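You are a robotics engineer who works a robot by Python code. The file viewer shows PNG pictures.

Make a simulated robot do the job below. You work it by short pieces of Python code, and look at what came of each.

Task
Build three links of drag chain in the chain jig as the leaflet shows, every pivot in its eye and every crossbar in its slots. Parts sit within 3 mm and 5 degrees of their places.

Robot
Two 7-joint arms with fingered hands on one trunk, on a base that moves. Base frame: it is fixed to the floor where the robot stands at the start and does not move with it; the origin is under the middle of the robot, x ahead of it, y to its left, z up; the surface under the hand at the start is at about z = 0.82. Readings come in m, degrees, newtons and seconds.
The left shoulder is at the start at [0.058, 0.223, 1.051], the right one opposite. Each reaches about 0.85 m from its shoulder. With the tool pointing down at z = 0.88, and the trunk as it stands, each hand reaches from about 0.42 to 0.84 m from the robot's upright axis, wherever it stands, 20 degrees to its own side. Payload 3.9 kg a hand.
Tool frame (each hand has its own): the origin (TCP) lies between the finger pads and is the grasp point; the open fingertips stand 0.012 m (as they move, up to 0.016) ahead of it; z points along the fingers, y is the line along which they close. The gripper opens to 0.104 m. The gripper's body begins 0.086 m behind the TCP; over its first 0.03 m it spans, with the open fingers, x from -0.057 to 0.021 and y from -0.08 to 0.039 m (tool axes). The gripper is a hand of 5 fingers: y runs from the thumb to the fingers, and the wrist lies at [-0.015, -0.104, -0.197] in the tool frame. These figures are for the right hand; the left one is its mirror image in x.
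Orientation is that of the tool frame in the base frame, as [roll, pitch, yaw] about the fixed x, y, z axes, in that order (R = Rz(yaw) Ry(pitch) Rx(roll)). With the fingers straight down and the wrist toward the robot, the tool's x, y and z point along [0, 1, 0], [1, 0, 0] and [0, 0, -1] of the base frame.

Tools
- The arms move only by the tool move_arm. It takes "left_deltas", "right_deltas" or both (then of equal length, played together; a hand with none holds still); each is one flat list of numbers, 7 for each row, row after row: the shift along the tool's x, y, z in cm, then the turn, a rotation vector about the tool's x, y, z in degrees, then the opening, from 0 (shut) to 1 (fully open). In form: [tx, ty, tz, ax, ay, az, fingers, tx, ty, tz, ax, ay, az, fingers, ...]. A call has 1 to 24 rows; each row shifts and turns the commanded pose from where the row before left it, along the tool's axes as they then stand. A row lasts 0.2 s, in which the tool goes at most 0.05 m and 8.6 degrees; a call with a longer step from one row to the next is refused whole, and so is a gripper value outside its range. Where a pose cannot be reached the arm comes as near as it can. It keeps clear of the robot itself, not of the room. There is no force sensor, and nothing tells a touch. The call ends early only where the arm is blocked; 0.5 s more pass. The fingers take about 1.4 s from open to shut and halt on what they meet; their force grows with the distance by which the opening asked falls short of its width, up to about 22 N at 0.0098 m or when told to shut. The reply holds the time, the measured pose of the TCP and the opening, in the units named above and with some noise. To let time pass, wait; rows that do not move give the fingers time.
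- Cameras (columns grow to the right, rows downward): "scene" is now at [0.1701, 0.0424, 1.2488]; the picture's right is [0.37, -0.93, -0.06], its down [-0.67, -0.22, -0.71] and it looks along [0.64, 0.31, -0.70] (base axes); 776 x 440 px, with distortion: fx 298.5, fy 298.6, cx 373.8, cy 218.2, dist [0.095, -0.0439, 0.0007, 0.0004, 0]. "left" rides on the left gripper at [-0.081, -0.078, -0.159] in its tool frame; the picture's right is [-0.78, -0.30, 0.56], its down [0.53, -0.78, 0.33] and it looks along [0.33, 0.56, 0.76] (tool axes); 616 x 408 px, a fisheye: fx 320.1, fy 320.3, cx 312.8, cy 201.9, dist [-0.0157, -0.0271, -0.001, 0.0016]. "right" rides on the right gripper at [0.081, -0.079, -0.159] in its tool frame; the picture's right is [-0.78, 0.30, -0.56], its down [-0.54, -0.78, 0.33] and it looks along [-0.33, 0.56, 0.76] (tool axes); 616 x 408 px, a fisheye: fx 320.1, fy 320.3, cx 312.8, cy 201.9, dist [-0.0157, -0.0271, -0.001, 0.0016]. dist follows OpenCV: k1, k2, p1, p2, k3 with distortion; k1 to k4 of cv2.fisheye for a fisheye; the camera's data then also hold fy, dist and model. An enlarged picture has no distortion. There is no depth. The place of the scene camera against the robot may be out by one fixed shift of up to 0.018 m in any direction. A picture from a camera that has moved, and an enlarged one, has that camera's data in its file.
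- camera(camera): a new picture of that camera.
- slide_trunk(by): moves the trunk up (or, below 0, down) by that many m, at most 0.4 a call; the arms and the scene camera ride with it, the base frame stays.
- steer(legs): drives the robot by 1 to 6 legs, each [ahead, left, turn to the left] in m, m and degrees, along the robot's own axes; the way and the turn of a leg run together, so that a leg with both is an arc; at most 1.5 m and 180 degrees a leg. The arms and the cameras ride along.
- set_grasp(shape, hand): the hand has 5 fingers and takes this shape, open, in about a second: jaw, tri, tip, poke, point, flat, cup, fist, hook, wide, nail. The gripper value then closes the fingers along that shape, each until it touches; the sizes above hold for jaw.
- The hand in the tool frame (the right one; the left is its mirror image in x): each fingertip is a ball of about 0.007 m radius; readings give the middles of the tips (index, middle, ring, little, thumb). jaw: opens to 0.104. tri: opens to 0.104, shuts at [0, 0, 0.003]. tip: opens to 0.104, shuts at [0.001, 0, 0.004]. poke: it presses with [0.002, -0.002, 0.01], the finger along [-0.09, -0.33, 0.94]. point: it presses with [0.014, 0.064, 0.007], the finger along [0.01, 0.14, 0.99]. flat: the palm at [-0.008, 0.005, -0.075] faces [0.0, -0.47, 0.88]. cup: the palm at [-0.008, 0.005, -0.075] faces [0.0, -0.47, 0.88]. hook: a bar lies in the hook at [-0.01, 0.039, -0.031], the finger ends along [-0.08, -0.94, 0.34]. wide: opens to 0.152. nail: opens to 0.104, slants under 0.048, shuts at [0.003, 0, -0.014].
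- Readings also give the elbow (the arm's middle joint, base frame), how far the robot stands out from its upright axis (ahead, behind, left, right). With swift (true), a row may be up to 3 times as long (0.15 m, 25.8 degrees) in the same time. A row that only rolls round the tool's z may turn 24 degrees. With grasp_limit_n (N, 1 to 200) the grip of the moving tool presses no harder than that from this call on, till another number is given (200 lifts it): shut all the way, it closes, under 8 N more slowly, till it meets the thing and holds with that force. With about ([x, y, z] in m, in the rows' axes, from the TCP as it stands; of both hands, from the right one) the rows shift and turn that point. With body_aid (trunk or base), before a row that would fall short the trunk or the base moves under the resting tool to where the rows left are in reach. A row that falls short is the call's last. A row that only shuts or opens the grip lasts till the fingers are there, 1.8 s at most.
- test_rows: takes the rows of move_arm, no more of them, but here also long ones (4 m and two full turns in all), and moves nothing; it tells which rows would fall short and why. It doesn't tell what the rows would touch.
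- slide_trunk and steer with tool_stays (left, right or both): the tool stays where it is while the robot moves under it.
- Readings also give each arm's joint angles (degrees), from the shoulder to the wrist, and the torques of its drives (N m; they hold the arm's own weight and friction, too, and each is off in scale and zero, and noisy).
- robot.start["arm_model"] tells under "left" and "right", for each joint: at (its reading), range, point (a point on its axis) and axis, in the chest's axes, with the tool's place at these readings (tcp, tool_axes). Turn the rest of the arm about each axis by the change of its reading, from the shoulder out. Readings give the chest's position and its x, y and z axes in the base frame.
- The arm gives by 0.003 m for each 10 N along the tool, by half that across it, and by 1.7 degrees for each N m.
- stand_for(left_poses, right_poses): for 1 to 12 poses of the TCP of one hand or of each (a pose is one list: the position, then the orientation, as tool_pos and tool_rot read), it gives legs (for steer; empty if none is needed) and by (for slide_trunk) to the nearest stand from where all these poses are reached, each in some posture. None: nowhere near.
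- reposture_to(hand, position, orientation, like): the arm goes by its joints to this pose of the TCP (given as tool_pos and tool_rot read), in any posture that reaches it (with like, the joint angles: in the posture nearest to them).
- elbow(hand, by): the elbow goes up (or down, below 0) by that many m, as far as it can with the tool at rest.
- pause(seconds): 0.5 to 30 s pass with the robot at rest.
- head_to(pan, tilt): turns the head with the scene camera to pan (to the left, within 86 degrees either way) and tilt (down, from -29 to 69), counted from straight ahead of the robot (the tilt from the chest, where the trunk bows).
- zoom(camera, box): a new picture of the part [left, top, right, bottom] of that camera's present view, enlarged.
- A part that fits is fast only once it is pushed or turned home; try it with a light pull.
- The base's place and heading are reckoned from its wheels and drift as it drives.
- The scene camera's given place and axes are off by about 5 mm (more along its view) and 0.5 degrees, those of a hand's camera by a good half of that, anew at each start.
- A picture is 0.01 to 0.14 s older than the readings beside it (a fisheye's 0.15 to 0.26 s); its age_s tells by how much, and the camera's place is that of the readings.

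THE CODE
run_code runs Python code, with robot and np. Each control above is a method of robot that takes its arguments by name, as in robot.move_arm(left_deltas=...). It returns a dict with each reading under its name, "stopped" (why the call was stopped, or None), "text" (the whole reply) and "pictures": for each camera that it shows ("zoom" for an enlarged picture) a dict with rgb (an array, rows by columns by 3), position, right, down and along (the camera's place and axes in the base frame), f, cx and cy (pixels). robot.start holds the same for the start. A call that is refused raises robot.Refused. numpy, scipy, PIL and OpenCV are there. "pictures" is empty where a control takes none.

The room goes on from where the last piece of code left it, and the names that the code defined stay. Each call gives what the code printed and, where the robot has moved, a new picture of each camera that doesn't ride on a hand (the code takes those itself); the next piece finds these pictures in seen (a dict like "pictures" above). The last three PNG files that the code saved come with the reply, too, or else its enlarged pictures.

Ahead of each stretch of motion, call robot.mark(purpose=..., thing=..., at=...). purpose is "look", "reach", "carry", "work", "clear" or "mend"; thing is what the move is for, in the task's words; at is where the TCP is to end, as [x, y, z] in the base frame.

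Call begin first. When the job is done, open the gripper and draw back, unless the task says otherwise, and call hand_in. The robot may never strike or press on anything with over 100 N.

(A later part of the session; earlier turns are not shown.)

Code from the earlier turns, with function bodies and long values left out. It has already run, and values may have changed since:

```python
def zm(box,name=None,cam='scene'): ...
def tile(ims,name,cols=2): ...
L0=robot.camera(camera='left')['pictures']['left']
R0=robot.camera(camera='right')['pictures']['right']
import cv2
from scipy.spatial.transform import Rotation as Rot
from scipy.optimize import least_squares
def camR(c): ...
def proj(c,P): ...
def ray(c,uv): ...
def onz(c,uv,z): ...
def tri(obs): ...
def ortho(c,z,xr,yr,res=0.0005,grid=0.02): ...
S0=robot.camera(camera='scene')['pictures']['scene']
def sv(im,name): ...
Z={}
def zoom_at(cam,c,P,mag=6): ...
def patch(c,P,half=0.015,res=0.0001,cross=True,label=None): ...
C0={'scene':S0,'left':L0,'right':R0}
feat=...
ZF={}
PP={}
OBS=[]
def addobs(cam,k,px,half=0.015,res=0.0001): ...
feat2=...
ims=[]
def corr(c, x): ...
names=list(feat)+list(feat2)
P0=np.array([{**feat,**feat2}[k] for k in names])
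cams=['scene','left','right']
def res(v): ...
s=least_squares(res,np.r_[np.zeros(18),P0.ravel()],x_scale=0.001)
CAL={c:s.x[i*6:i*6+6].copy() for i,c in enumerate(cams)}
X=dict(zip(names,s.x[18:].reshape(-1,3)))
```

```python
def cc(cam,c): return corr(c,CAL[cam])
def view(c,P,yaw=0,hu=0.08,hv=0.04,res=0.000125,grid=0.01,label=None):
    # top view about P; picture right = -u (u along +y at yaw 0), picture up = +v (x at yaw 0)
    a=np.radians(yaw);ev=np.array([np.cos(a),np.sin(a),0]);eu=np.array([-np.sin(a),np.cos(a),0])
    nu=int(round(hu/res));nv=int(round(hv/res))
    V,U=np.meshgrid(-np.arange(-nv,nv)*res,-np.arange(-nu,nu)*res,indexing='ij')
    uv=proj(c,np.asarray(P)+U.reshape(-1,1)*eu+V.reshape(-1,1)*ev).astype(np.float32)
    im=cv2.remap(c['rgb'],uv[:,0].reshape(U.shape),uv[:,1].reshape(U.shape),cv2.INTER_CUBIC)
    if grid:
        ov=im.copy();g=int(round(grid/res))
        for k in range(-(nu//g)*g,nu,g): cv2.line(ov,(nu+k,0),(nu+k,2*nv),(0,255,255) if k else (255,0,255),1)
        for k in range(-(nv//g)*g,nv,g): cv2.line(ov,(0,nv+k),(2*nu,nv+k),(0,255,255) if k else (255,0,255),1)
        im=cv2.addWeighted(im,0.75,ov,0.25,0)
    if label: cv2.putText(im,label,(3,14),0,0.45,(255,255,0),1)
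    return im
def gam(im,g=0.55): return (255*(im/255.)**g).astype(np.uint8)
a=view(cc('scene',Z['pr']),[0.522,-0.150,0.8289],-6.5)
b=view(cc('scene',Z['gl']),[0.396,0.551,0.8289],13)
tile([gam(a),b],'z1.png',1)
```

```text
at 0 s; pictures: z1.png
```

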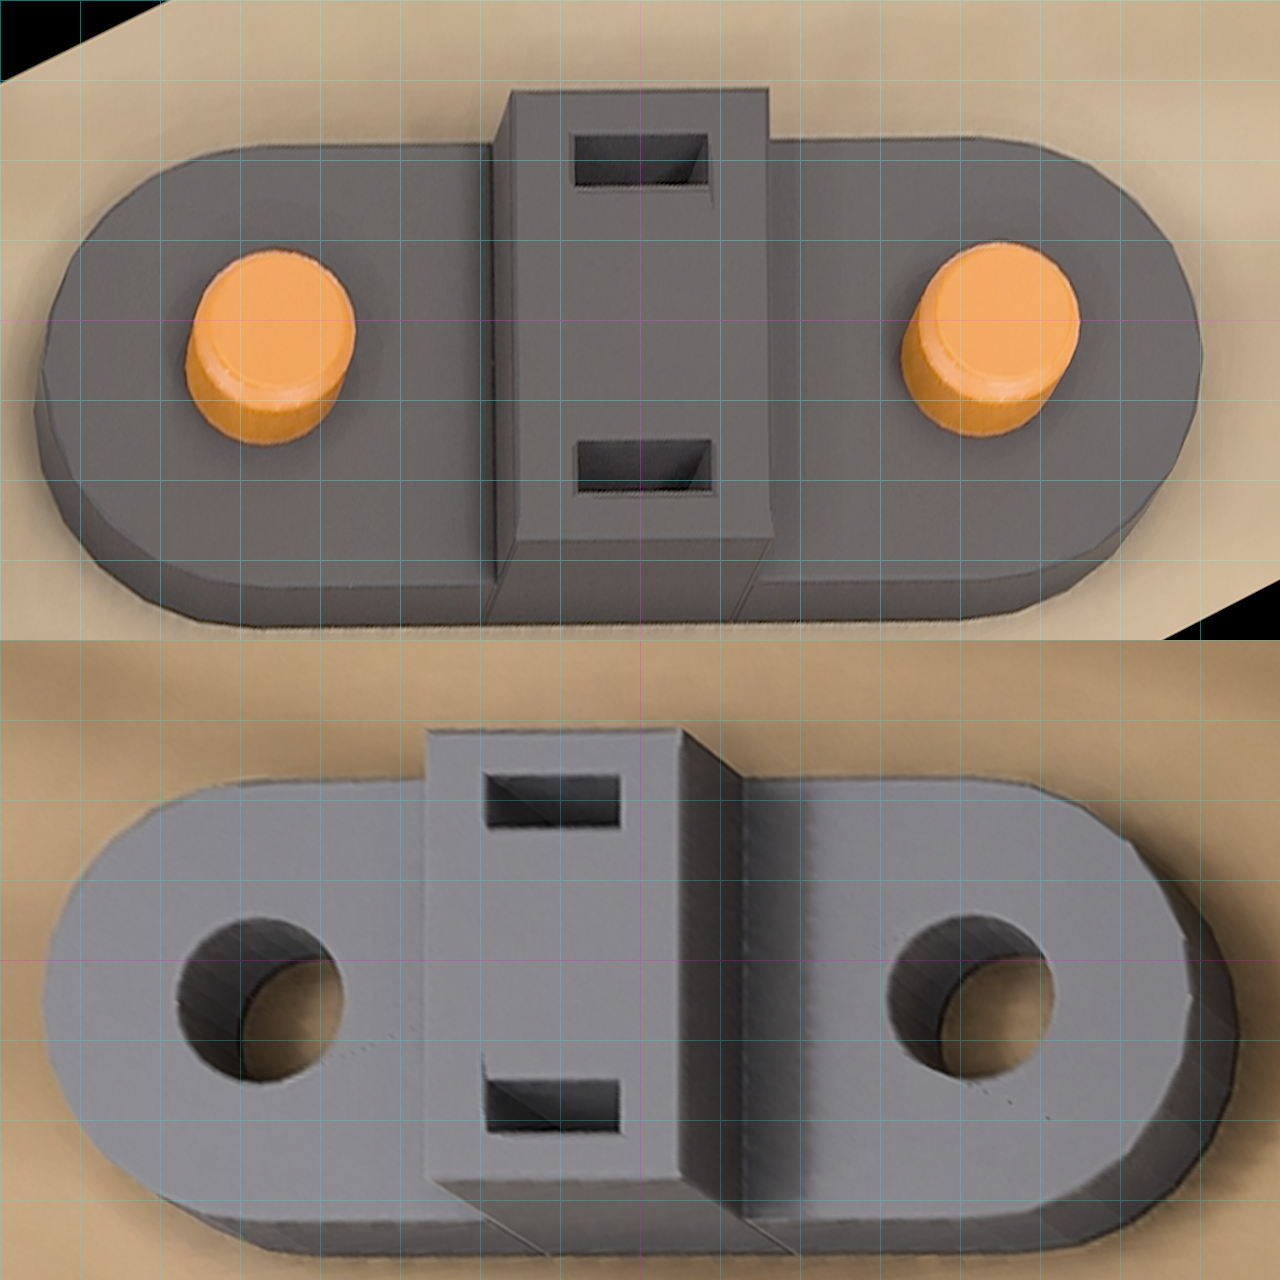

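```python
src=r'''
import numpy as np, cv2
from scipy.spatial.transform import Rotation as Rot
from scipy.optimize import least_squares
from scipy.ndimage import map_coordinates, gaussian_filter
DIM=dict(T=7.0,H=14.0,W=28.0,B=16.0,P=45.0,S=19.0,sx=3.3,sy=8.3,rp=10.0,hp=13.5,re=10.5,bw=12.0,bt=5.0,bl=35.0,tl=12.0,tw=8.0,tt=3.0)
def _line(a,b,n1,n2,step=2.0,trim=0.8):
    a=np.array(a,float);b=np.array(b,float);return ('l',a,b,np.array(n1,float),np.array(n2,float))
def edges(kind,D):
    """samples: point, tangent, normal 1, normal 2 (mm, part frame: x across, y along, z up)"""
    E=[]
    def L(a,b,n1,n2,n):
        a=np.array(a,float);b=np.array(b,float);t=(b-a)/np.linalg.norm(b-a)
        for s in (np.arange(n)+0.8)/(n+0.6): E.append(np.r_[a+(b-a)*s,t,n1,n2])
    def C(cy,r,z,nz,sg,a0=0,a1=360,n=24):
        for a in np.radians(a0+(a1-a0)*(np.arange(n)+0.5)/n):
            c,s=np.cos(a),np.sin(a);E.append(np.r_[r*c,cy+r*s,z,-s,c,0,0,0,nz,sg*c,sg*s,0])
    up=[0,0,1];dn=[0,0,-1]
    def rect(cx,hx,hy,z,nz,sg,nx,ny):
        for s in(1,-1):
            L([cx+s*hx,-hy,z],[cx+s*hx,hy,z],[0,0,nz],[s*sg,0,0],ny);L([cx-hx,s*hy,z],[cx+hx,s*hy,z],[0,0,nz],[0,s*sg,0],nx)
    def outline(z,nz,full):
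        for s in(1,-1):
            for q in(1,-1): L([s*D['W'],q*D['B'],z],[s*D['W'],q*D['P'],z],[0,0,nz],[s,0,0],9)
            if full: L([s*D['W'],-D['B'],z],[s*D['W'],D['B'],z],[0,0,nz],[s,0,0],9)
            C(s*D['P'],D['W']-0.15,z,nz,1,0 if s>0 else 180,180 if s>0 else 360,22)
    if kind in('bu','gu'):
        rect(0,D['W'],D['B'],D['H'],1,1,16,10);outline(D['T'],1,False);outline(0,-1,True)
        for s in(1,-1):
            rect(s*D['S'],D['sx'],D['sy'],D['H'],1,-1,3,7)
            if kind=='gu': C(s*D['P'],D['re'],D['T'],1,-1)
            else: C(s*D['P'],D['rp'],D['T'],-1,1)
    elif kind in('bd','gd'):
        outline(D['H'],1,True);outline(D['H']-D['T'],-1,False)
        for s in(1,-1):
            rect(s*D['S'],D['sx'],D['sy'],D['H'],1,-1,3,7)
            L([s*D['W'],-D['B'],0],[s*D['W'],D['B'],0],dn,[s,0,0],9)
            if kind=='gd': C(s*D['P'],D['re'],D['H'],1,-1)
    elif kind=='bar':   # origin at the lower shoulder
        for s in(1,-1):
            for q in(1,-1):
                L([s*(D['bt']-.2),q*(D['bw']-.2),1],[s*(D['bt']-.2),q*(D['bw']-.2),2*D['bl']-1],[s,0,0],[0,q,0],24)
                L([s*D['tt'],q*D['tw'],2*D['bl']+1],[s*D['tt'],q*D['tw'],2*D['bl']+D['tl']-1.5],[s,0,0],[0,q,0],5)
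                L([s*D['tt'],q*D['tw'],-1],[s*D['tt'],q*D['tw'],-D['tl']+1.5],[s,0,0],[0,q,0],5)
        rect(0,D['bt']-.2,D['bw']-.2,.2,-1,1,4,10);rect(0,D['bt']-.2,D['bw']-.2,2*D['bl']-.2,1,1,4,10)
        rect(0,D['tt']-.6,D['tw']-.6,2*D['bl']+D['tl']-.5,1,1,2,7);rect(0,D['tt']-.6,D['tw']-.6,-D['tl']+.5,-1,1,2,7)
    return np.array(E)
def solids(kind,D):
    if kind in('bu','gu','bd','gd'):
        z0=0 if kind[1]=='u' else D['H']-D['T']
        S=[('b',[-D['W'],-D['B'],0],[D['W'],D['B'],D['H']]),('b',[-D['W'],-D['P'],z0],[D['W'],D['P'],z0+D['T']])]
        for s in(1,-1):
            S.append(('c',s*D['P'],D['W']-.3,z0,z0+D['T']))
            if kind=='bu': S.append(('c',s*D['P'],D['rp'],0,D['hp']))
        return S
    if kind=='bar': return [('b',[-D['bt']+.3,-D['bw']+.3,.3],[D['bt']-.3,D['bw']-.3,2*D['bl']-.3]),('b',[-D['tt']+.3,-D['tw']+.3,-D['tl']+.8],[D['tt']-.3,D['tw']-.3,2*D['bl']+D['tl']-.8])]
def hidden(Pw,cpos,objs,D):
    h=np.zeros(len(Pw),bool)
    for kind,p,R in objs:
        o=(Pw-p)@R*1000;d=(cpos-Pw)@R;d/=np.linalg.norm(d,axis=1)[:,None];d[np.abs(d)<1e-9]=1e-9
        for S in solids(kind,D):
            if S[0]=='b':
                t1=(np.array(S[1])-o)/d;t2=(np.array(S[2])-o)/d
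                a=np.minimum(t1,t2).max(1);b=np.maximum(t1,t2).min(1)
            else:
                ox=o[:,0];oy=o[:,1]-S[1];A=d[:,0]**2+d[:,1]**2;B=ox*d[:,0]+oy*d[:,1];Cq=ox**2+oy**2-S[2]**2
                q=B*B-A*Cq;sq=np.sqrt(np.maximum(q,0));t1=(S[3]-o[:,2])/d[:,2];t2=(S[4]-o[:,2])/d[:,2]
                a=np.maximum((-B-sq)/A,np.minimum(t1,t2));b=np.minimum((-B+sq)/A,np.maximum(t1,t2));b[q<=0]=-1e9
            h|=(b-np.maximum(a,0))>0.9
    return h
'''
open('mdl.py','w').write(src);exec(src)
def prep(c):
    if '_g' not in c: c['_g']=gaussian_filter((c['rgb']/255.)**0.6*255,(0.8,0.8,0))
    return c['_g']
def world(kind,p,R,D):
    E=edges(kind,D);return E[:,:3]@R.T/1000+p,E[:,3:6]@R.T,E[:,6:9]@R.T,E[:,9:12]@R.T
def search(c,kind,p,R,D,rng_mm,others=(),zmin=None,sel=None):
    P,T,N1,N2=world(kind,p,R,D);V=c['position']-P;dist=np.linalg.norm(V,axis=1);V/=dist[:,None]
    f1=(N1*V).sum(1);f2=(N2*V).sum(1)
    ok=(f1>0.08)|(f2>0.08)
    if kind=='bar': ok&=(f1*f2<0)&(np.minimum(abs(f1),abs(f2))>0.03)
    ok&=~hidden(P,c['position'],[(kind,p,R)]+list(others),D)
    if zmin is not None: ok&=P[:,2]>zmin
    if sel is not None: ok&=sel(edges(kind,D),P)
    uv=proj(c,P);t=proj(c,P+T*1e-3)-uv;t/=np.linalg.norm(t,axis=1)[:,None];n=np.c_[-t[:,1],t[:,0]]
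    H,W=c['rgb'].shape[:2];ok&=(uv[:,0]>6)&(uv[:,0]<W-6)&(uv[:,1]>6)&(uv[:,1]<H-6)
    idx=np.where(ok)[0]
    if len(idx)==0: return idx,np.zeros((0,2)),np.zeros((0,2)),np.zeros(0),1
    depth=(P[idx]-c['position'])@camR(c)[2];ppm=c['f']/np.median(depth)/1000
    r=max(rng_mm*ppm,2.0);s=np.arange(-r-1.5,r+1.51,0.5)
    g=prep(c);prof=0
    for k in(-2,-1,0,1,2):
        Q=uv[idx,None,:]+s[None,:,None]*n[idx,None,:]+k*t[idx,None,:]
        prof=prof+cv2.remap(g.astype(np.float32),Q[...,0].astype(np.float32),Q[...,1].astype(np.float32),cv2.INTER_LINEAR,borderMode=cv2.BORDER_REPLICATE)/5
    G=np.linalg.norm(prof[:,2:]-prof[:,:-2],axis=2);s=s[1:-1]
    pk=np.zeros_like(G,bool);pk[:,1:-1]=(G[:,1:-1]>=G[:,:-2])&(G[:,1:-1]>G[:,2:])
    sc=np.where(pk,np.sqrt(G)*np.exp(-0.5*(s/(r*0.9))**2),0);j=np.clip(sc.argmax(1),1,len(s)-2);i=np.arange(len(j))
    a,b,d=G[i,j-1],G[i,j],G[i,j+1];off=s[j]+0.25*(a-d)/np.minimum(a-2*b+d,-1e-6)
    good=(sc[i,j]>0)&(b>2.5)
    # drop samples next to green finger pads
    pm=prof[i,j+1];gr=((prof[...,1]>prof[...,0]+6)&(prof[...,1]>prof[...,2]+20)).any(1);good&=~gr
    w=np.minimum(b/12,1)
    return idx[good],(uv[idx]+off[:,None]*n[idx])[good],n[idx][good],w[good],ppm
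def rz(y): return Rot.from_euler('z',y,degrees=True).as_matrix()
def overlay(c,objs,D=None,g=0.7,crop=None):
    D=D or DIM;im=gam(c['rgb'],g).copy()
    for kind,p,R in objs:
        P,T,N1,N2=world(kind,p,R,D);V=c['position']-P
        ok=(((N1*V).sum(1)>0)|((N2*V).sum(1)>0))&~hidden(P,c['position'],objs,D)
        for u,v in proj(c,P[ok]):
            if abs(u)<5000 and abs(v)<5000: cv2.circle(im,(int(round(u*8)),int(round(v*8))),8,(0,255,255),-1,cv2.LINE_AA,3)
    return im
TZ=0.815
OBJ={'bR':['bu',np.array([0.522,-0.150,TZ]),-6.2],'bL':['bu',np.array([0.561,0.602,TZ]),-6],'gU':['gu',np.array([0.3965,0.562,TZ]),13.2],
'gD':['gd',np.array([0.8095,0.453,TZ]),3.9],'sL':['bd',np.array([0.703,0.520,TZ]),11],'sR':['bd',np.array([0.820,0.26,TZ]),15]}
for i in range(6): OBJ['c%d'%(i+1)]=['bar',np.array([0.5655+0.00028*i,0.3264-0.0504*i,0.8297]),0.2]
PIC={}
for cam in cams:
    for k,(kind,p,y) in OBJ.items():
        q=p+[0,0,0.04 if kind=='bar' else 0.01];cm=cc(cam,C0[cam]);u,v=proj(cm,q)[0];H,W=cm['rgb'].shape[:2]
        if 15<u<W-15 and 10<v<H-10: PIC[cam,k]=zoom_at(cam,cm,q,6 if kind=='bar' or cam=='scene' and k!='bR' else 5.5)
ob=lambda k:(OBJ[k][0],OBJ[k][1],rz(OBJ[k][2]))
tile([overlay(cc('scene',PIC['scene',k]),[ob(j) for j in OBJ]) for k in('bR','bL','gU','gD','sL','sR','c2','c6')],'z1.png',2)
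```

```text
at 0 s; pictures: z1.png
```

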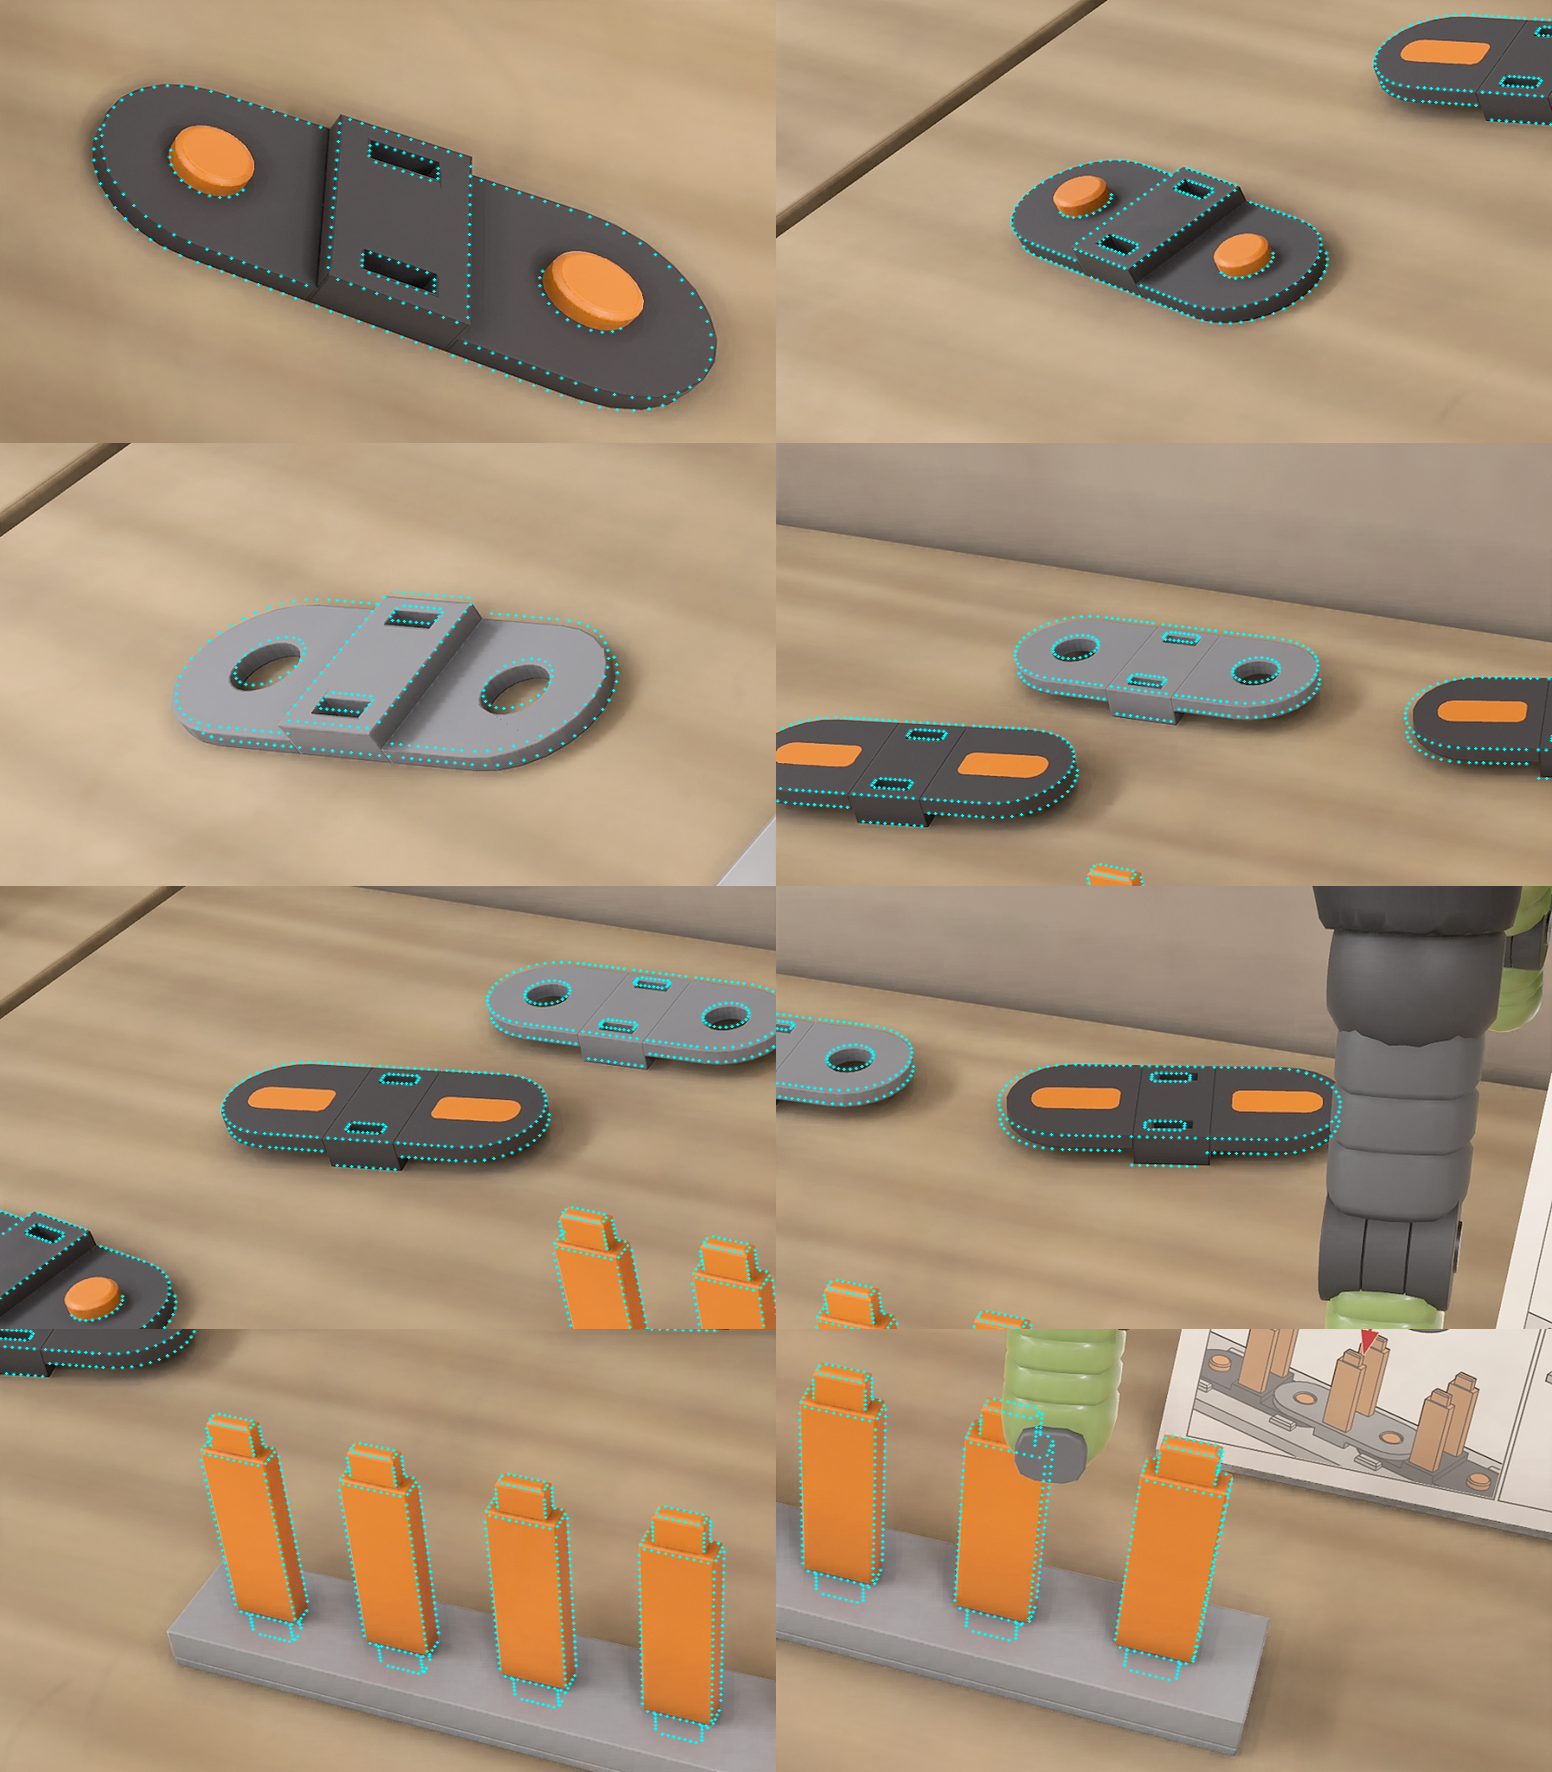

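```python
import time
OBJ['gU'][1][:2]=[0.3945,0.563];OBJ['sR'][1][1]=0.257
keys=list(OBJ);dk=['T','H','W','B','S','sx','sy','rp','re','bw','bt','bl','tl','tw','tt','P']
bn=['bFR','bNR','bFL','bNL']
def unpack(v):
    cal={c:v[i*6:i*6+6] for i,c in enumerate(cams)};tz,rk=v[18:20];D=dict(DIM);D.update(zip(dk,v[20:20+len(dk)]*1000))
    o=v[20+len(dk):][:3*len(keys)].reshape(-1,3);O={}
    for k,q in zip(keys,o): O[k]=(OBJ[k][0],np.array([q[0],q[1],rk if k[0]=='c' else tz]),rz(np.degrees(q[2])))
    b=v[20+len(dk)+3*len(keys):];return cal,D,O,{k:np.r_[b[2*i:2*i+2],b[8]] for i,k in enumerate(bn)}
v=np.r_[np.concatenate([CAL[c] for c in cams]),TZ,0.8297,[DIM[k]/1000 for k in dk],np.concatenate([[OBJ[k][1][0],OBJ[k][1][1],np.radians(OBJ[k][2])] for k in keys]),np.concatenate([X[k][:2] for k in bn]),0.8317]
skip={('left','bL'),('left','gU'),('left','sL'),('right','bR'),('scene','c5')}
t0=time.time()
for rng in(2.0,1.2,0.7,0.5):
    cal,D,O,Bo=unpack(v);M=[]
    for (cam,k),c in PIC.items():
        if (cam,k) in skip: continue
        prep(c);m=search(corr(c,cal[cam]),*O[k],D,rng,[O[j] for j in keys if j!=k and j[0]=='c'],zmin=v[19]-1e-4 if k[0]=='c' else None)
        if len(m[0])>10: M.append((cam,k,c,m))
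    def res(v,parts=False):
        cal,D,O,Bo=unpack(v);E={k:edges(k,D)[:,:3]/1000 for k in('bu','gu','bd','gd','bar')};r=[]
        for cam,k,c,(idx,uv,n,w,ppm) in M:
            kind,p,R=O[k];r.append(((proj(corr(c,cal[cam]),E[kind][idx]@R.T+p)-uv)*n).sum(1)*w/0.7)
        if parts: return r
        for cam,c,k,uv in OBS:
            if k in bn: r.append((proj(corr(c,cal[cam]),Bo[k])[0]-uv)/0.5)
        pr=[v[0:3]/0.012,v[3:6]/np.radians(0.4)]
        for i in(6,12): pr+=[v[i:i+3]/0.002,v[i+3:i+6]/np.radians(0.3)]
        r+=[x*0.7 for x in pr];r.append(np.array([(D['P']-45)/0.01]))
        return np.concatenate(r)
    s=least_squares(res,v,x_scale=0.001,loss='soft_l1',max_nfev=8);v=s.x;print(rng,s.cost,len(s.fun),time.time()-t0)
cal,D,O,Bo=unpack(v)
for c in cams: print(c,cal[c][:3]*1000,np.degrees(cal[c][3:]),camR(C0[c]).T@cal[c][:3]*1000)
print({k:round(D[k],2) for k in dk})
for k in O: print(k,O[k][1],np.degrees(np.arctan2(O[k][2][1,0],O[k][2][0,0])).round(2))
print(Bo)
print([(m[0],m[1],len(r),np.median(abs(r)).round(2)) for m,r in zip(M,res(v,True))])
```

```text
2.0 1357.2868017861274 4164 23.69639253616333
1.2 504.17148284117343 4174 61.4665789604187
0.7 482.56659491076647 4171 82.16891837120056
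0.5 475.65392578705246 4172 100.92769932746887
scene [ 3.2962 -7.0845  8.1163] [ 0.366   0.1384 -0.349 ] [11.1824  1.0231 -0.9139]
left [-0.2439 -0.9686 -0.7317] [ 0.1257 -0.3306  0.1079] [ 0.4184 -0.5715  1.0156]
right [-1.2383  0.5801  0.1838] [ 0.2569 -0.0907  0.2439] [-0.7162  0.5902 -1.021 ]
{'T': np.float64(6.64), 'H': np.float64(13.86), 'W': np.float64(28.04), 'B': np.float64(15.72), 'S': np.float64(19.04), 'sx': np.float64(3.16), 'sy': np.float64(8.31), 'rp': np.float64(9.83), 're': np.float64(10.36), 'bw': np.float64(11.99), 'bt': np.float64(4.28), 'bl': np.float64(34.91), 'tl': np.float64(11.23), 'tw': np.float64(8.05), 'tt': np.float64(2.81), 'P': np.float64(45.0)}
bR [ 0.523  -0.1455  0.8184] -6.08
bL [0.5634 0.604  0.8184] -6.21
gU [0.3963 0.5619 0.8184] 13.13
gD [0.8096 0.4546 0.8184] 3.6
sL [0.7046 0.5221 0.8184] 11.74
sR [0.8237 0.2598 0.8184] 15.22
c1 [0.5661 0.3274 0.8341] -0.53
c2 [0.5662 0.2773 0.8341] 0.34
c3 [0.5663 0.2273 0.8341] 0.14
c4 [0.5663 0.1772 0.8341] -0.02
c5 [0.5664 0.1271 0.8341] 0.3
c6 [0.5665 0.0771 0.8341] 0.47
{'bFR': array([0.4369, 0.0164, 0.8343]), 'bNR': array([0.3565, 0.0163, 0.8343]), 'bFL': array([0.4362, 0.3871, 0.8343]), 'bNL': array([0.3557, 0.387 , 0.8343])}
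[('scene', 'bR', 238, np.float64(0.39)), ('scene', 'bL', 238, np.float64(0.33)), ('scene', 'gU', 264, np.float64(0.36)), ('scene', 'gD', 232, np.float64(0.27)), ('scene', 'sL', 184, np.float64(0.24)), ('scene', 'sR', 173, np.float64(0.34)), ('scene', 'c1', 87, np.float64(0.23)), ('scene', 'c2', 87, np.float64(0.33)), ('scene', 'c3', 87, np.float64(0.17)), ('scene', 'c4', 88, np.float64(0.26)), ('scene', 'c6', 55, np.float64(0.48)), ('left', 'bR', 238, np.float64(0.26)), ('left', 'gD', 232, np.float64(0.41)), ('left', 'sR', 183, np.float64(0.28)), ('left', 'c1', 55, np.float64(0.51)), ('left', 'c2', 55, np.float64(0.38)), ('left', 'c3', 88, np.float64(0.27)), ('left', 'c4', 88, np.float64(0.16)), ('left', 'c5', 87, np.float64(0.3)), ('left', 'c6', 87, np.float64(0.39)), ('right', 'bL', 228, np.float64(0.26)), ('right', 'gD', 232, np.float64(0.33)), ('right', 'sL', 182, np.float64(0.13)), ('right', 'sR', 184, np.float64(0.13)), ('right', 'c1', 87, np.float64(0.25)), ('right', 'c2', 87, np.float64(0.19)), ('right', 'c3', 88, np.float64(0.25)), ('right', 'c4', 55, np.float64(0.4)), ('right', 'c5', 55, np.float64(0.25)), ('right', 'c6', 87, np.float64(0.18))]
at 0 s; pictures: none, as the robot has not moved
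```

```python
import os; print(os.cpu_count())
CAL={c:cal[c].copy() for c in cams};DIM.update({k:float(D[k]) for k in dk});DIM['hp']=13.4
TZ=float(v[18]);RK=float(v[19])
for k in O: OBJ[k][1]=O[k][1].copy();OBJ[k][2]=float(np.degrees(np.arctan2(O[k][2][1,0],O[k][2][0,0])))
JC=np.mean([Bo[k] for k in bn],0);print(JC)
def pose(x,y,z,yaw=0): return [x,y,z,180,0,90+yaw]
def sf(l=None,r=None):
    kw={}
    if l: kw['left_poses']=l
    if r: kw['right_poses']=r
    try: return robot.stand_for(**kw)['text']
    except Exception as e: return repr(e)
gp=lambda k,z=0.83:pose(OBJ[k][1][0],OBJ[k][1][1],z,OBJ[k][2])
for k in('bL','gU','gD','sL','sR'): print(k,sf(l=[gp(k)]))
for k in('bR','sR','c6'): print('R',k,sf(r=[gp(k,0.83 if k!='c6' else 0.89)]))
for y in(0.112,0.202,0.292):
    for z in(0.838,0.92): print(y,z,'L',sf(l=[pose(0.396,y,z)]),'R',sf(r=[pose(0.396,y,z)]))
```

```text
2
[0.3963 0.2017 0.8343]
bL legs: [[0.075, 0.075, 0.0]]
by: 0.0
gU legs: []
by: 0.0
gD legs: [[0.15, 0.15, 0.0]]
by: 0.0
sL legs: [[0.15, 0.0, 0.0]]
by: 0.0
sR legs: [[0.15, 0.0, 0.0]]
by: 0.0
R bR legs: []
by: 0.0
R sR legs: [[0.225, 0.225, 0.0]]
by: 0.0
R c6 legs: []
by: 0.0
0.112 0.838 L legs: []
by: 0.0 R legs: []
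by: 0.0
0.112 0.92 L legs: []
by: 0.0 R legs: []
by: 0.0
0.202 0.838 L legs: []
by: 0.0 R legs: []
by: 0.0
0.202 0.92 L legs: []
by: 0.0 R legs: []
by: 0.0
0.292 0.838 L legs: []
by: 0.0 R legs: [[0.0, 0.075, 0.0]]
by: 0.0
0.292 0.92 L legs: []
by: 0.0 R legs: [[0.0, 0.075, 0.0]]
by: 0.0
at 0 s; pictures: scene
```

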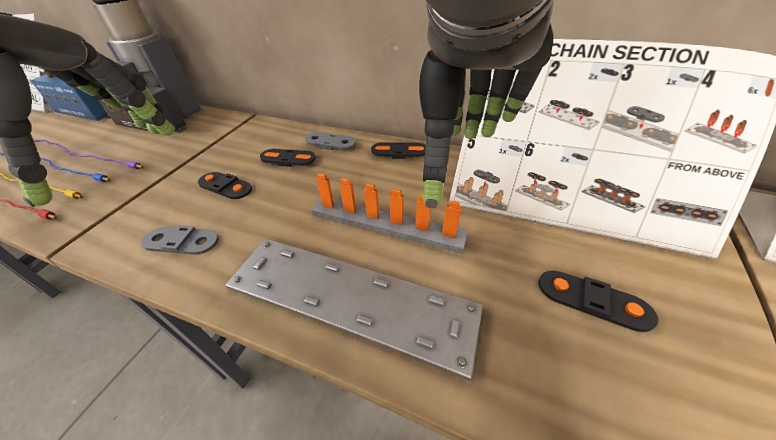

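```python
AM=robot.start['arm_model']
def rodr(a,t):
    K=np.array([[0,-a[2],a[1]],[a[2],0,-a[0]],[-a[1],a[0],0]]);return np.eye(3)+np.sin(t)*K+(1-np.cos(t))*K@K
ARM={h:dict(at=np.array(m['at']),rg=np.array(m['range']),pt=np.array(m['point']),ax=np.array(m['axis'])/np.linalg.norm(m['axis'],axis=1)[:,None],tcp=np.array(m['tcp']),R=np.array(m['tool_axes']).T) for h,m in AM.items()}
def fk(h,q):
    m=ARM[h];R=np.eye(3);t=np.zeros(3);pts=[];axs=[]
    for i in range(7):
        pts.append(R@m['pt'][i]+t);axs.append(R@m['ax'][i])
        Ri=rodr(m['ax'][i],np.radians(q[i]-m['at'][i]));t=t+R@(m['pt'][i]-Ri@m['pt'][i]);R=R@Ri
    return R@m['tcp']+t,R@m['R'],np.array(pts),np.array(axs)
CH0=(np.array(robot.start['chest position']),np.array(robot.start['chest axes']).T)
def Rt(yaw): return Rot.from_euler('xyz',[180,0,90+yaw],degrees=True).as_matrix()
def ik(h,p,R,q0,chest=CH0,it=60):
    pc=chest[1].T@(np.array(p)-chest[0]);Rc=chest[1].T@R;q=np.array(q0,float);rg=ARM[h]['rg'];mid=rg.mean(1);half=(rg[:,1]-rg[:,0])/2
    for i in range(it):
        t,Rq,pts,axs=fk(h,q);e=np.r_[pc-t,0.3*cv2.Rodrigues(Rc@Rq.T)[0].ravel()]
        J=np.r_[np.cross(axs,t-pts).T,0.3*axs.T];Jp=J.T@np.linalg.inv(J@J.T+1e-4*np.eye(6))
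        u=(q-mid)/half;g=-(u**7)*0.15*(i<it-10)
        dq=Jp@e+(np.eye(7)-Jp@J)@g;dq*=min(1,0.3/np.abs(dq).max());q=np.clip(q+np.degrees(dq),rg[:,0],rg[:,1])
    return q,np.linalg.norm(e),np.min(np.minimum(q-rg[:,0],rg[:,1]-q)),chest[1]@pts[3]+chest[0]
tgtL={k:(np.r_[OBJ[k][1][:2],0.83],OBJ[k][2]) for k in('bL','gU','gD','sL','sR')}
tgtL.update({'jL':([0.396,0.292,0.838],0),'jLh':([0.396,0.292,0.95],0),'jM':([0.396,0.202,0.838],0),'jMh':([0.377,0.202,0.95],0),'jRh':([0.396,0.112,0.95],0),'c1':([0.566,0.327,0.9],0)})
tgtR={'bR':([0.523,-0.1455,0.83],-6),'sR':tgtL['sR'],'jR':([0.396,0.112,0.838],0),'jRh':([0.377,0.112,0.95],0),'jMh':([0.377,0.202,0.95],0),'c6':([0.566,0.077,0.9],0),'c3':([0.566,0.227,0.9],0)}
for b in([0,0],[0.1,0.1],[0.1,0.15],[0.13,0.12]):
    print('base',b);ch=(CH0[0]+np.r_[b,0],CH0[1])
    for h,T in(('left',tgtL),('right',tgtR)):
        for k,(p,y) in T.items():
            q,e,m,el=ik(h,p,Rt(y),ARM[h]['at'],ch);print(' ',h,k,q.round(0),round(e,4),round(m),el.round(2))
```

```text
base [0, 0]
  left bL [ 64.  66. -34.  57.  82. -67. -27.] 0.0 48 [0.18 0.52 0.98]
  left gU [ 65. 107. -69. 108.  82. -40.  22.] 0.0 36 [-0.    0.54  1.1 ]
  left gD [-66. 147.  66.   2. 133. -50. -23.] 0.1901 0 [0.33 0.4  1.11]
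  left sL [-66. 140.  40.  33. 135. -39.  -6.] 0.042 0 [0.31 0.42 1.1 ]
  left sR [-66. 147.  52.  39.  99. -44.  42.] 0.2954 0 [0.34 0.39 1.11]
  left jL [ 33.  78. -22. 141.  53. -78.  56.] 0.0 3 [0.1  0.54 0.99]
  left jLh [  9. 114.  14. 138.  83. -59.  60.] 0.0 6 [0.08 0.52 1.19]
  left jM [-37. 128.  37. 144.  50. -61. 101.] 0.0 0 [0.22 0.47 1.18]
  left jMh [-13. 125.  42. 144.  82. -63.  84.] 0.0 0 [0.15 0.48 1.23]
  left jRh [-36. 141.  67. 137.  80. -74.  98.] 0.0 6 [0.25 0.42 1.23]
  left c1 [-33. 126.  34. 103.  84. -42.  49.] 0.0 21 [0.21 0.48 1.19]
  right bR [ 105.   42. -101.  116. -127.   77.  -93.] 0.0 28 [ 0.31 -0.43  1.07]
  right sR [  91.  -23.  -97.    2. -106.   50. -150.] 0.2483 0 [ 0.37 -0.12  1.01]
  right jR [ 117.   -5. -106.  109. -113.   84.  -61.] 0.0 18 [ 0.37 -0.17  1.15]
  right jRh [133.  -3. -97. 109. -96.  85. -68.] 0.0 20 [ 0.33 -0.19  1.23]
  right jMh [131. -18. -95.  90. -95.  86. -72.] 0.0 5 [ 0.32 -0.11  1.21]
  right c6 [ 114.    4. -101.   84. -111.   76.  -96.] 0.0 27 [ 0.38 -0.23  1.13]
  right c3 [ 109.  -23.  -96.   46. -113.   78. -105.] 0.0251 0 [ 0.35 -0.08  1.1 ]
base [0.1, 0.1]
  left bL [ 57.  94. -54. 101.  90. -46.   2.] 0.0 43 [0.16 0.65 1.06]
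  left gU [ 76. 124. -82. 137.  65. -41.  42.] 0.0 7 [0.01 0.61 1.12]
  left gD [-62. 144.  43.  60. 106. -34.  26.] 0.0 3 [0.42 0.5  1.12]
  left sL [-43. 128.  27.  88.  84. -32.  51.] 0.0 19 [0.34 0.57 1.16]
  left sR [-66. 147.  65.  65.  72. -57.  70.] 0.151 0 [0.44 0.49 1.11]
  left jL [-23. 120.  26. 144.  46. -70. 109.] 0.2025 0 [0.27 0.6  1.19]
  left jLh [  5. 123.  37. 144.  92. -64.  89.] 0.1217 0 [0.19 0.59 1.24]
  left jM [-59. 147.  67. 144.  56. -91. 129.] 0.1222 0 [0.43 0.49 1.15]
  left jMh [-27. 145.  78. 144.  94. -77. 117.] 0.0857 0 [0.33 0.49 1.27]
  left jRh [-41. 147.  87. 142.  90. -87. 126.] 0.1161 0 [0.38 0.48 1.23]
  left c1 [-29. 127.  39. 129.  70. -55.  79.] 0.0 15 [0.3  0.58 1.2 ]
  right bR [  98.   70.  -94.  138. -131.   78. -100.] 0.0 6 [ 0.29 -0.42  1.05]
  right sR [  96.  -23.  -94.    2. -102.   52. -158.] 0.0791 0 [ 0.46 -0.01  1.03]
  right jR [ 127.   -0. -109.  139. -111.   86.  -38.] 0.0 5 [ 0.45 -0.1   1.19]
  right jRh [140.   8. -90. 138. -87.  87. -50.] 0.0 6 [ 0.41 -0.15  1.26]
  right jMh [141.  -7. -91. 121. -87.  87. -52.] 0.0 16 [ 0.4  -0.06  1.26]
  right c6 [ 120.   23. -102.  118. -113.   82.  -82.] 0.0 26 [ 0.45 -0.24  1.15]
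  right c3 [ 120.   -4. -101.   95. -107.   81.  -78.] 0.0 19 [ 0.46 -0.08  1.16]
base [0.1, 0.15]
  left bL [ 52.  93. -48. 109.  81. -48.  15.] 0.0 35 [0.17 0.7  1.06]
  left gU [ 72. 121. -79. 144.  55. -46.  57.] 0.0158 0 [0.03 0.66 1.12]
  left gD [-62. 146.  47.  64.  96. -36.  38.] 0.0 1 [0.43 0.54 1.13]
  left sL [-45. 131.  31.  93.  76. -36.  63.] 0.0 16 [0.35 0.61 1.17]
  left sR [-66. 147.  67.  67.  70. -61.  76.] 0.2031 0 [0.44 0.54 1.11]
  left jL [-46. 139.  52. 144.  52. -81. 125.] 0.1588 0 [0.38 0.58 1.19]
  left jLh [-18. 134.  64. 144.  91. -71. 105.] 0.0981 0 [0.28 0.6  1.26]
  left jM [ -66.  147.   77.  144.   60. -101.  132.] 0.1516 0 [0.44 0.53 1.12]
  left jMh [-35. 147.  86. 144.  93. -83. 125.] 0.0935 0 [0.36 0.53 1.25]
  left jRh [-41. 147.  88. 137.  90. -87. 130.] 0.1818 0 [0.38 0.53 1.23]
  left c1 [-38. 133.  50. 129.  69. -60.  87.] 0.0 14 [0.34 0.6  1.2 ]
  right bR [  95.   80.  -90.  137. -129.   72. -110.] 0.0 7 [ 0.24 -0.39  1.04]
  right sR [  97.  -23.  -93.    2.  -97.   51. -165.] 0.0116 0 [0.46 0.05 1.04]
  right jR [ 126.    9. -112.  144. -115.   87.  -39.] 0.0272 0 [ 0.45 -0.11  1.19]
  right jRh [140.  18. -90. 144. -88.  88. -52.] 0.011 0 [ 0.4  -0.15  1.26]
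  right jMh [140.   1. -91. 131. -87.  87. -50.] 0.0 13 [ 0.41 -0.06  1.27]
  right c6 [ 118.   33. -100.  123. -115.   82.  -87.] 0.0 21 [ 0.43 -0.24  1.14]
  right c3 [ 121.    5. -102.  104. -109.   81.  -78.] 0.0 28 [ 0.47 -0.08  1.17]
base [0.13, 0.12]
code15:20: RuntimeWarning: divide by zero encountered in scalar divide
  dq=Jp@e+(np.eye(7)-Jp@J)@g;dq*=min(1,0.3/np.abs(dq).max());q=np.clip(q+np.degrees(dq),rg[:,0],rg[:,1])
  left bL [ 59. 100. -60. 109.  88. -42.   7.] 0.0 35 [0.17 0.67 1.08]
  left gU [ 80. 129. -87. 144.  62. -42.  42.] 0.0 0 [0.01 0.61 1.12]
  left gD [-57. 141.  41.  73.  95. -33.  40.] 0.0 6 [0.43 0.54 1.14]
  left sL [-39. 125.  25.  97.  75. -35.  61.] 0.0 22 [0.35 0.6  1.17]
  left sR [-66. 147.  66.  74.  68. -61.  77.] 0.1297 0 [0.47 0.51 1.11]
  left jL [-16. 122.  24. 144.  49. -72. 115.] 0.275 0 [0.28 0.62 1.21]
  left jLh [  8. 126.  45. 144. 100. -64.  94.] 0.1568 0 [0.21 0.6  1.25]
  left jM [ -66.  147.   74.  144.   59. -102.  136.] 0.1761 0 [0.47 0.5  1.12]
  left jMh [-25. 147.  85. 144. 101. -77. 124.] 0.1154 0 [0.35 0.5  1.29]
  left jRh [-34. 147.  88. 143.  95. -82. 133.] 0.155 0 [0.39 0.5  1.26]
  left c1 [-29. 128.  42. 135.  68. -58.  86.] 0.0 9 [0.33 0.59 1.21]
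  right bR [  95.   77.  -92.  144. -131.   77. -102.] 0.0 0 [ 0.28 -0.42  1.04]
  right sR [  98.  -22.  -95.   19. -105.   54. -148.] 0.0 1 [0.48 0.04 1.04]
  right jR [ 129.   -2. -108.  144. -109.   86.  -31.] 0.0121 0 [ 0.48 -0.07  1.21]
  right jRh [142.   8. -86. 143. -83.  88. -45.] 0.0 1 [ 0.43 -0.13  1.27]
  right jMh [143.  -7. -87. 127. -84.  88. -46.] 0.0 16 [ 0.42 -0.04  1.27]
  right c6 [ 121.   27. -102.  126. -112.   83.  -78.] 0.0 18 [ 0.47 -0.23  1.16]
  right c3 [ 123.   -1. -102.  104. -106.   82.  -73.] 0.0 22 [ 0.49 -0.08  1.18]
at 0 s; pictures: none, as the robot has not moved
```

```python
PL=[pose(*p,y) for p,y in tgtL.values()];PR=[pose(*p,y) for k,(p,y) in tgtR.items() if k!='sR']
print(sf(PL,PR));print(sf(PL));print(sf(None,PR))
print(sf([pose(*p,y) for k,(p,y) in tgtL.items() if k in('gD','sL','sR','bL')]))
```

```text
legs: [[0.15, 0.375, 0.0], [0.0, 0.0, -30.0]]
by: 0.2
legs: [[0.15, 0.375, 0.0], [0.0, 0.0, -30.0]]
by: 0.2
legs: [[0.075, 0.075, 0.0]]
by: 0.0
legs: [[0.225, 0.0, 0.0]]
by: 0.0
at 0 s; pictures: scene
```

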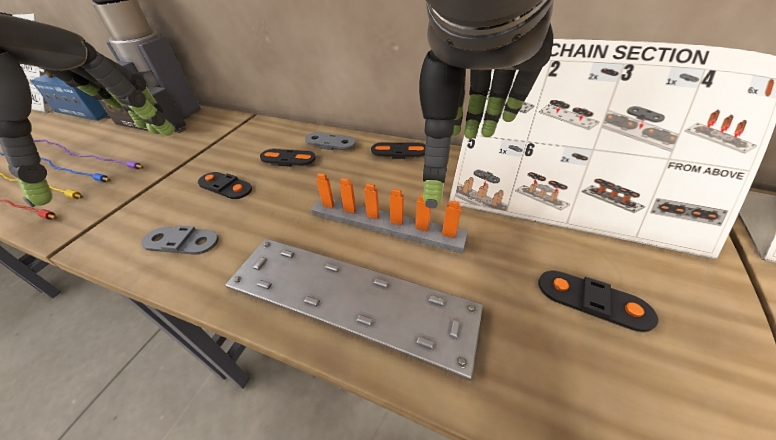

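```python
def plane_view(c,O,ex,ey,xr,yr,res=0.0002,grid=0.01):
    xs=np.arange(xr[0],xr[1],res);ys=np.arange(yr[0],yr[1],res);Y,Xx=np.meshgrid(ys,xs,indexing='ij')
    uv=proj(c,np.asarray(O)+Xx.reshape(-1,1)*ex+Y.reshape(-1,1)*ey).astype(np.float32)
    im=gam(cv2.remap(c['rgb'],uv[:,0].reshape(Y.shape),uv[:,1].reshape(Y.shape),cv2.INTER_CUBIC),0.7)
    ov=im.copy()
    for x in np.arange(np.ceil(xr[0]/grid-1e-6)*grid,xr[1],grid):
        k=int(round((x-xr[0])/res));cv2.line(ov,(k,0),(k,im.shape[0]),(255,0,255) if abs(x)<1e-6 else (0,255,255),1)
    for y in np.arange(np.ceil(yr[0]/grid-1e-6)*grid,yr[1],grid):
        k=int(round((y-yr[0])/res));cv2.line(ov,(0,k),(im.shape[1],k),(255,0,255) if abs(y)<1e-6 else (0,255,255),1)
    return cv2.addWeighted(im,0.75,ov,0.25,0)
ST=robot.start
def tool(h,st=None):
    st=st or ST;return np.array(st[h+'_tool_pos']),Rot.from_euler('xyz',st[h+'_tool_rot'],degrees=True).as_matrix()
p,R=tool('left');zl=zm([0,0,210,225])
zr=robot.zoom(camera='right',box=[240,120,460,380])['pictures']['zoom']
a=plane_view(cc('scene',zl),p-0.005*R[:,0],R[:,1],R[:,2],(-0.08,0.08),(-0.1,0.02))
p,R=tool('right');b=plane_view(cc('right',zr),p+0.005*R[:,0],R[:,1],R[:,2],(-0.08,0.08),(-0.1,0.02))
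tile([a,b],'z1.png')
sv(ortho(cc('scene',zm([200,80,460,230])),TZ,(0.65,0.95),(0.1,0.65),0.0005,0.02),'z2.png')
sv(ortho(cc('right',robot.zoom(camera='right',box=[100,0,330,130])['pictures']['zoom']),TZ,(0.65,0.95),(0.1,0.65),0.0005,0.02),'z3.png')
```

```text
at 0 s; pictures: z1.png, z2.png, z3.png
```

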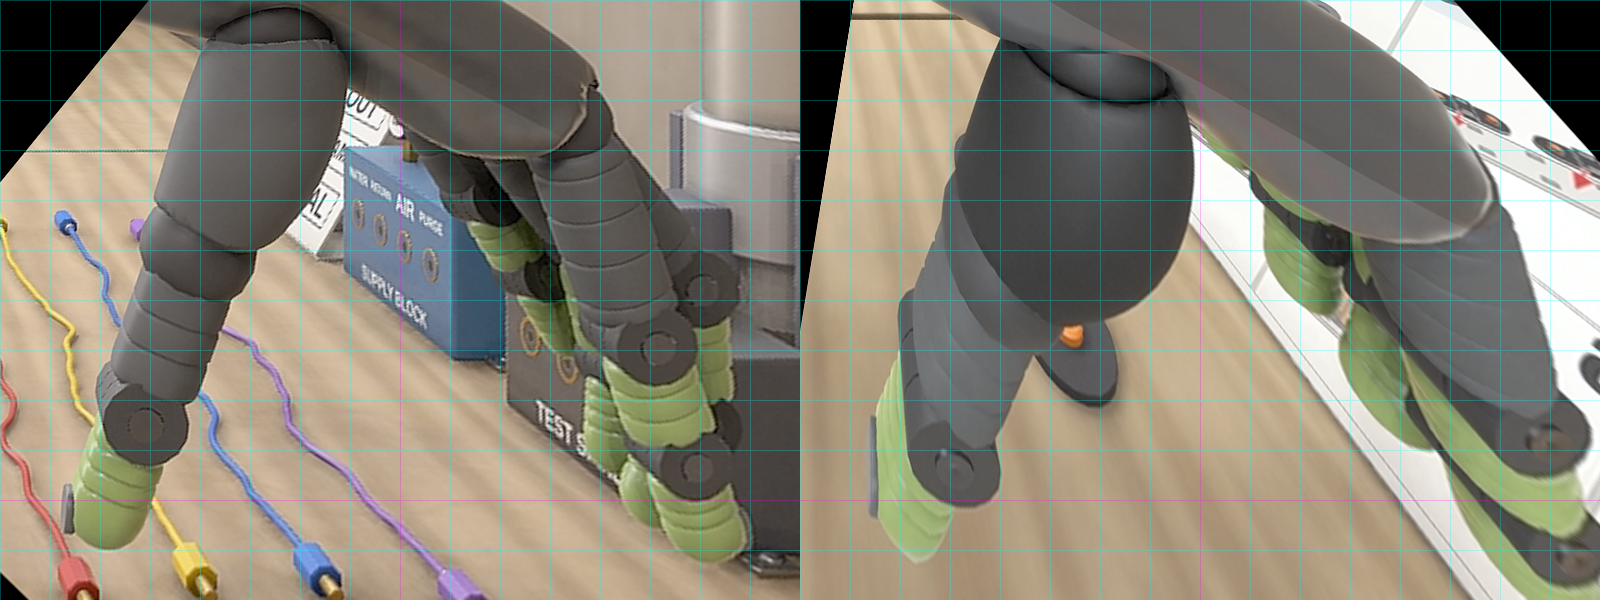

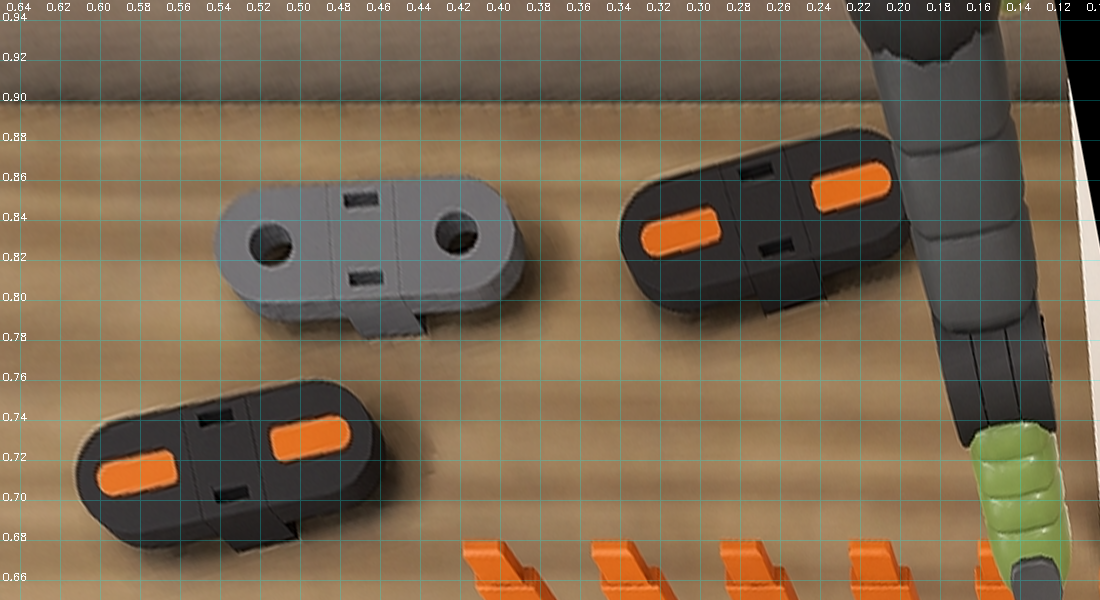

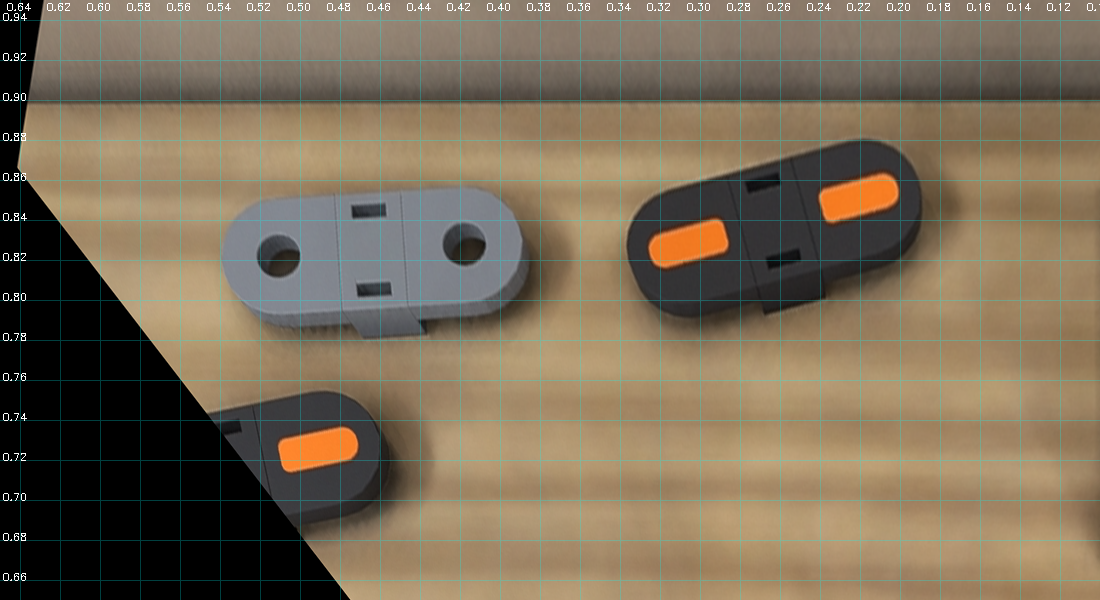

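```python
a=ortho(cc('scene',S0),0.0,(-0.3,0.9),(-0.5,1.2),0.002,0.1);b=ortho(cc('left',L0),0.0,(-0.3,0.9),(-0.5,1.2),0.002,0.1)
tile([gam(a),gam(b)],'z1.png')
rng_=np.random.default_rng(0)
def families(h,p,R,ch,n=25):
    out=[]
    for i in range(n):
        rg=ARM[h]['rg'];q0=rng_.uniform(rg[:,0]*0.8,rg[:,1]*0.8)
        q,e,m,el=ik(h,p,R,q0,ch,80)
        if e<1e-3 and not any(np.abs(q-o[0]).max()<35 for o in out): out.append((q,m,el))
    return out
ch=(CH0[0]+[-0.03,0.2,0],CH0[1])
for h,p in(('left',[0.396,0.292,0.84]),('left',[0.566,0.327,0.9]),('right',[0.396,0.112,0.84])):
    print(h,p)
    for q,m,el in families(h,p,Rt(0),ch): print('  ',q.round(0),round(m),el.round(2))
```

```text
left [0.396, 0.292, 0.84]
   [ 93.  38. -86. 133.  49. -96.  92.] 11 [0.3  0.61 1.02]
   [ 109.   37. -103.  133. -127.   85.  -80.] 11 [0.3  0.61 1.09]
left [0.566, 0.327, 0.9]
   [ 93.  34. -72.  98.  54. -86.  59.] 29 [0.31 0.59 1.02]
   [  60.    2.  -16.   98.    6. -111.   17.] 4 [0.29 0.43 0.86]
   [ 115.   35. -103.   98. -112.   69. -111.] 44 [0.3  0.6  1.12]
right [0.396, 0.112, 0.84]
   [ 108.   36. -102.  133.   54.  -85.  101.] 11 [ 0.3  -0.2   1.09]
   [ 107.   36. -101.  133. -127.   87.  -80.] 11 [ 0.3  -0.2   1.08]
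at 0 s; pictures: z1.png
```

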